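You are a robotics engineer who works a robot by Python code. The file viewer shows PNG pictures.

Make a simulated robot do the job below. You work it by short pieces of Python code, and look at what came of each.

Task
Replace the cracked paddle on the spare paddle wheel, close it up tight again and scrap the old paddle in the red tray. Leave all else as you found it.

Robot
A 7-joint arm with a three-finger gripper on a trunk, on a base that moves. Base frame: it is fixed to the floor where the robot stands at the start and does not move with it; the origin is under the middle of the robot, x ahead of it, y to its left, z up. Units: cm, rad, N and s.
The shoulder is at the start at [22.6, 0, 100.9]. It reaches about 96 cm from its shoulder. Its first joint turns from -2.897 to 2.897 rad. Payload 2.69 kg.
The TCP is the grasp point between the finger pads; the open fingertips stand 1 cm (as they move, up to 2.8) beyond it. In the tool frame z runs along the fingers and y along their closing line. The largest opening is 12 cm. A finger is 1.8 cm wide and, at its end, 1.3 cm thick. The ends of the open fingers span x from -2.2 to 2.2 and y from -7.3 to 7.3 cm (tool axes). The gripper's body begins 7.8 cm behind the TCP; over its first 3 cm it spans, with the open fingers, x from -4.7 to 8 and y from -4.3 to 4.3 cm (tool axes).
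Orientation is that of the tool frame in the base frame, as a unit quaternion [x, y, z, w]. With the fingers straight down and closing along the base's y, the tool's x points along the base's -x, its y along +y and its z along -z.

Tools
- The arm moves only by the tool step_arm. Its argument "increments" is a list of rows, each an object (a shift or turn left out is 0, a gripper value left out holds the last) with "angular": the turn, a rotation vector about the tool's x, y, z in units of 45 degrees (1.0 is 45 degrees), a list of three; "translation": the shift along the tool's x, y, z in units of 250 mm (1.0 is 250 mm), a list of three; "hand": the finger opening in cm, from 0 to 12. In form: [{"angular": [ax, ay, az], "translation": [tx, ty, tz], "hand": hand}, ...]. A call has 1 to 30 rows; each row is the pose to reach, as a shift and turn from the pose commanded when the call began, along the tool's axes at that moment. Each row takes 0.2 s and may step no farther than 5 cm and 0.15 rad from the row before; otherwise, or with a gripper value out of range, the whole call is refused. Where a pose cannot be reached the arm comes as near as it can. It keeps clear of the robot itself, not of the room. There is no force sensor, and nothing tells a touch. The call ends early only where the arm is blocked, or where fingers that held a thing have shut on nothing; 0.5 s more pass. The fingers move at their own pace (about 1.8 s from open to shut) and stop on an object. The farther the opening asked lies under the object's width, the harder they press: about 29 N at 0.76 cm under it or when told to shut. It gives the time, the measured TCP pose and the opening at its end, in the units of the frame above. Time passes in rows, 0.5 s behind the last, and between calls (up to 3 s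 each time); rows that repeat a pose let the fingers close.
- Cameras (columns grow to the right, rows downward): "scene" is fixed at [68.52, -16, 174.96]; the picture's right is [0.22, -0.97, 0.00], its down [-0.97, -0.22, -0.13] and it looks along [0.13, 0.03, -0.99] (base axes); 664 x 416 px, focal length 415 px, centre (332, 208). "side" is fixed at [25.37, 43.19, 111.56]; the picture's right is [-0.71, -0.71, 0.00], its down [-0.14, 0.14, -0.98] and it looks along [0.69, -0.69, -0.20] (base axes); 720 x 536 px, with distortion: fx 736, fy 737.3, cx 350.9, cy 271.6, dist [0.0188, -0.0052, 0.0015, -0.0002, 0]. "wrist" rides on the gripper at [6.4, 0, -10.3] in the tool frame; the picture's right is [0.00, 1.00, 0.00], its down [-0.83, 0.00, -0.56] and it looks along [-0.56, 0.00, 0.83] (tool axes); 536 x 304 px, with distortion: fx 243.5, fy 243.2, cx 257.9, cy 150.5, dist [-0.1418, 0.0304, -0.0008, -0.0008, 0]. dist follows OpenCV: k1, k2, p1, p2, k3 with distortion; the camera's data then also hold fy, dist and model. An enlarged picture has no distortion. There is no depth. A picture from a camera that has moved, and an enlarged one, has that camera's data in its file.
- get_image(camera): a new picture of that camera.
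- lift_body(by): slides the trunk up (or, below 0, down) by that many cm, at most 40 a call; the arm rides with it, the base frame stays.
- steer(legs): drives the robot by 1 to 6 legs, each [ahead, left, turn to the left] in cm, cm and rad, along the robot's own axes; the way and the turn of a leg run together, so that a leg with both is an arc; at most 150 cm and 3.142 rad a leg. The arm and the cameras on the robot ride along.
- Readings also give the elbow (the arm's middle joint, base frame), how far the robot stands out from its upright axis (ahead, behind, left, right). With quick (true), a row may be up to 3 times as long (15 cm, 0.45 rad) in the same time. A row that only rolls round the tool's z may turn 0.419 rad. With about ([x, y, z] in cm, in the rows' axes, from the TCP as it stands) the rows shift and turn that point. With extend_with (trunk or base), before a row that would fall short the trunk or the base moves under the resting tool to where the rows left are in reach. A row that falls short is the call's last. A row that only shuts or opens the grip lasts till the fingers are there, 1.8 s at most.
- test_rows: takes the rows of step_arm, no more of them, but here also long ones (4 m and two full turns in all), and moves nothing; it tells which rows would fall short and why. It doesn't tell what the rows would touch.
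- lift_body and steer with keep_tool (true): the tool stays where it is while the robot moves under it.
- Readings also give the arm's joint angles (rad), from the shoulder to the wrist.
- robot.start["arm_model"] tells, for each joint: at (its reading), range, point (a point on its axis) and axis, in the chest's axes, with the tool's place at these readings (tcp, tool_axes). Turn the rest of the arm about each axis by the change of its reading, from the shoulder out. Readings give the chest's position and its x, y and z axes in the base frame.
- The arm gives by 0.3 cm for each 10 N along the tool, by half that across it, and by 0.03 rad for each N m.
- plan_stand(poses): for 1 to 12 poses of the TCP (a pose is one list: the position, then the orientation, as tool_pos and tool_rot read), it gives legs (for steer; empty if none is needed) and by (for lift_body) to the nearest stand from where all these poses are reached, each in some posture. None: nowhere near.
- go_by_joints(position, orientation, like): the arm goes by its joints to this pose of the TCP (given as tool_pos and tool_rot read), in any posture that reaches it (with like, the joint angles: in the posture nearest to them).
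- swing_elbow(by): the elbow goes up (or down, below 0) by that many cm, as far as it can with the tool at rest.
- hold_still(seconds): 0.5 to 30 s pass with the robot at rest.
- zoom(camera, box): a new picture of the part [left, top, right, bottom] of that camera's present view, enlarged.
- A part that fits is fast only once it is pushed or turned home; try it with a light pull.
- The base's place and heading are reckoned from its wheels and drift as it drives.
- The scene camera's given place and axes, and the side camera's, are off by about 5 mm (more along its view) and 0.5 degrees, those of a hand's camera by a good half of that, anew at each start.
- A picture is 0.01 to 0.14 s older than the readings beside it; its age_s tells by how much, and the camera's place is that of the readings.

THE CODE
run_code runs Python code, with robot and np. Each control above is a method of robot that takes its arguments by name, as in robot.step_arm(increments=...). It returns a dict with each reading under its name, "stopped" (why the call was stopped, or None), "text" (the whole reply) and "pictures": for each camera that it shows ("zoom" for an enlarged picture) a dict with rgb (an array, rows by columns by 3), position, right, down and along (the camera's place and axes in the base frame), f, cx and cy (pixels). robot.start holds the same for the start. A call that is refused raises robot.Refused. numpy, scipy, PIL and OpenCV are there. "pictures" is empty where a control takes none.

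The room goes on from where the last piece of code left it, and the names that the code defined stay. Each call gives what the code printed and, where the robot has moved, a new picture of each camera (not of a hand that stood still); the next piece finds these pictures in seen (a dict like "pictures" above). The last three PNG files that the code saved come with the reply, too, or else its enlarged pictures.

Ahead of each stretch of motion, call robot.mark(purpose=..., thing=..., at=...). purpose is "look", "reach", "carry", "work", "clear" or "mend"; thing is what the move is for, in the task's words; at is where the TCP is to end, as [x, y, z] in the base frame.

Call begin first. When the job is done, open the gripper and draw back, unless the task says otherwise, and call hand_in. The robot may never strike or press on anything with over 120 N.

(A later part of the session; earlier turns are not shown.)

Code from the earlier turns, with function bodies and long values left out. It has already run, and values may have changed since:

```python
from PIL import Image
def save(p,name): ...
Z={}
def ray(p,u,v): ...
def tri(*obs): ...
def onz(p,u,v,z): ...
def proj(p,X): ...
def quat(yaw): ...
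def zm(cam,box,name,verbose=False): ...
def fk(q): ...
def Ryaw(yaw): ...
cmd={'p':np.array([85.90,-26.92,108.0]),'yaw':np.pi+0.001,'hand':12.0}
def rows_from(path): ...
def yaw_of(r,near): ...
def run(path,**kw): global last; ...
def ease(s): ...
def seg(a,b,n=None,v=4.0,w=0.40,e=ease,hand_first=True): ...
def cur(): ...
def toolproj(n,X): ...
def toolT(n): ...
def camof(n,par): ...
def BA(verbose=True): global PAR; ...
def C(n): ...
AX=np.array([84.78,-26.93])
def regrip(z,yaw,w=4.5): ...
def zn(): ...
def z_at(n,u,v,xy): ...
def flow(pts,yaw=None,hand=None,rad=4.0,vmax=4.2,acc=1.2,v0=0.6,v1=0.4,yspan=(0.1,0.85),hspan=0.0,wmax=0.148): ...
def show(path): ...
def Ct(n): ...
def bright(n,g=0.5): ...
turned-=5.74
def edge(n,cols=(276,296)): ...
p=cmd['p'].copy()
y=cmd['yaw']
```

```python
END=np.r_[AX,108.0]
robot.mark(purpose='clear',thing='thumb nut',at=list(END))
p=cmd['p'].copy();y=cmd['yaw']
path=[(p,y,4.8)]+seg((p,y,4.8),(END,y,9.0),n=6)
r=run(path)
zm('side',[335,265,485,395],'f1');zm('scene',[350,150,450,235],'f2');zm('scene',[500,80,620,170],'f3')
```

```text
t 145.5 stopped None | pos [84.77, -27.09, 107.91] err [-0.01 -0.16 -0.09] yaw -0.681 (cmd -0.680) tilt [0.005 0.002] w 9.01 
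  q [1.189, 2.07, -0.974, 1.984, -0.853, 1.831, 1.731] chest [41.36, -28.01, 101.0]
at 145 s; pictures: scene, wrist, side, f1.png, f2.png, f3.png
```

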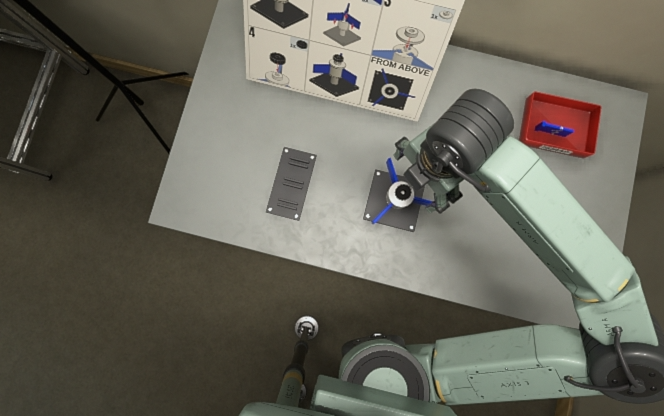

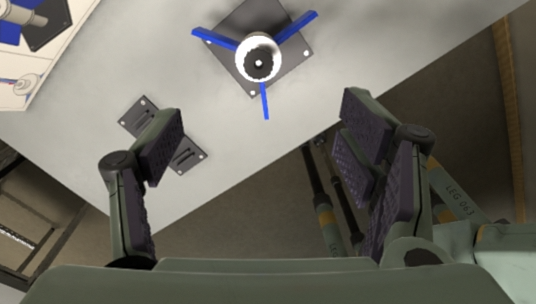

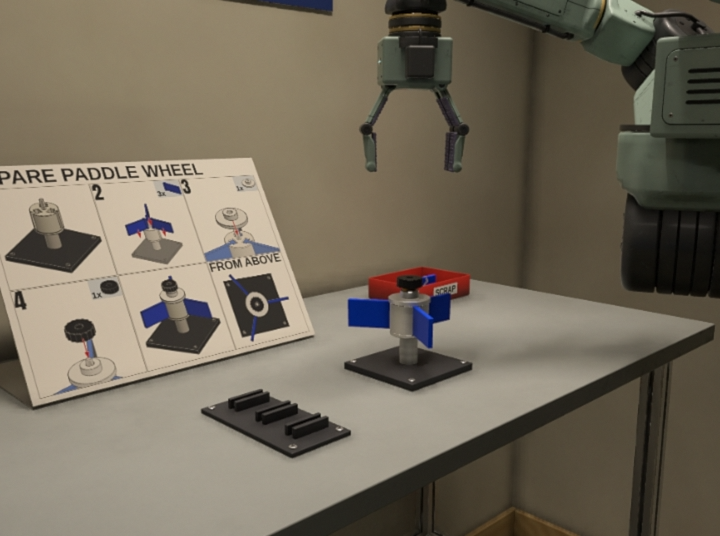

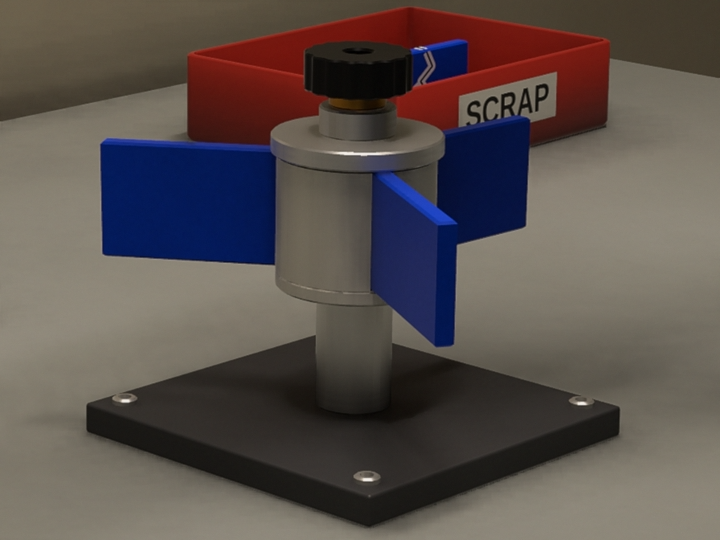

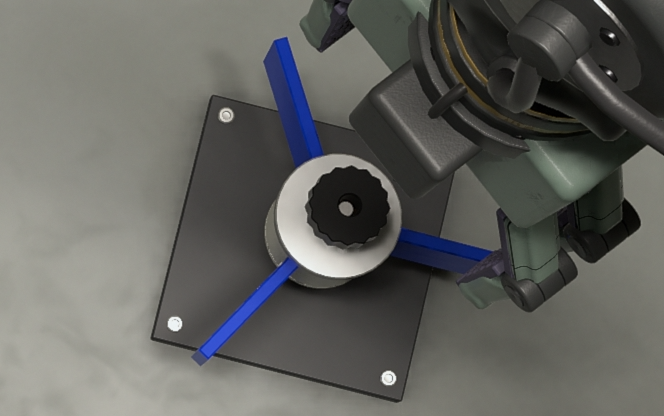

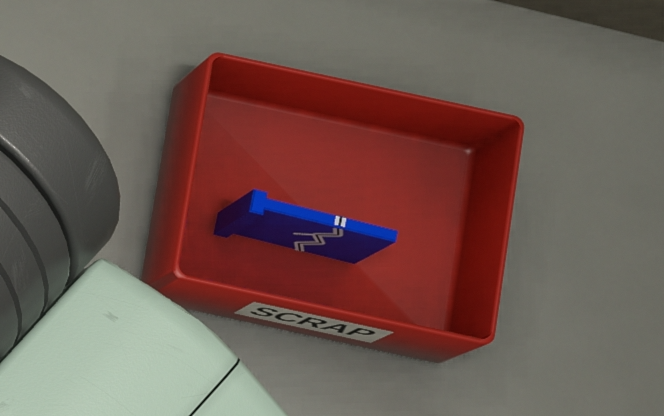

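Request:
hand_in()

```text
Handed in.
```

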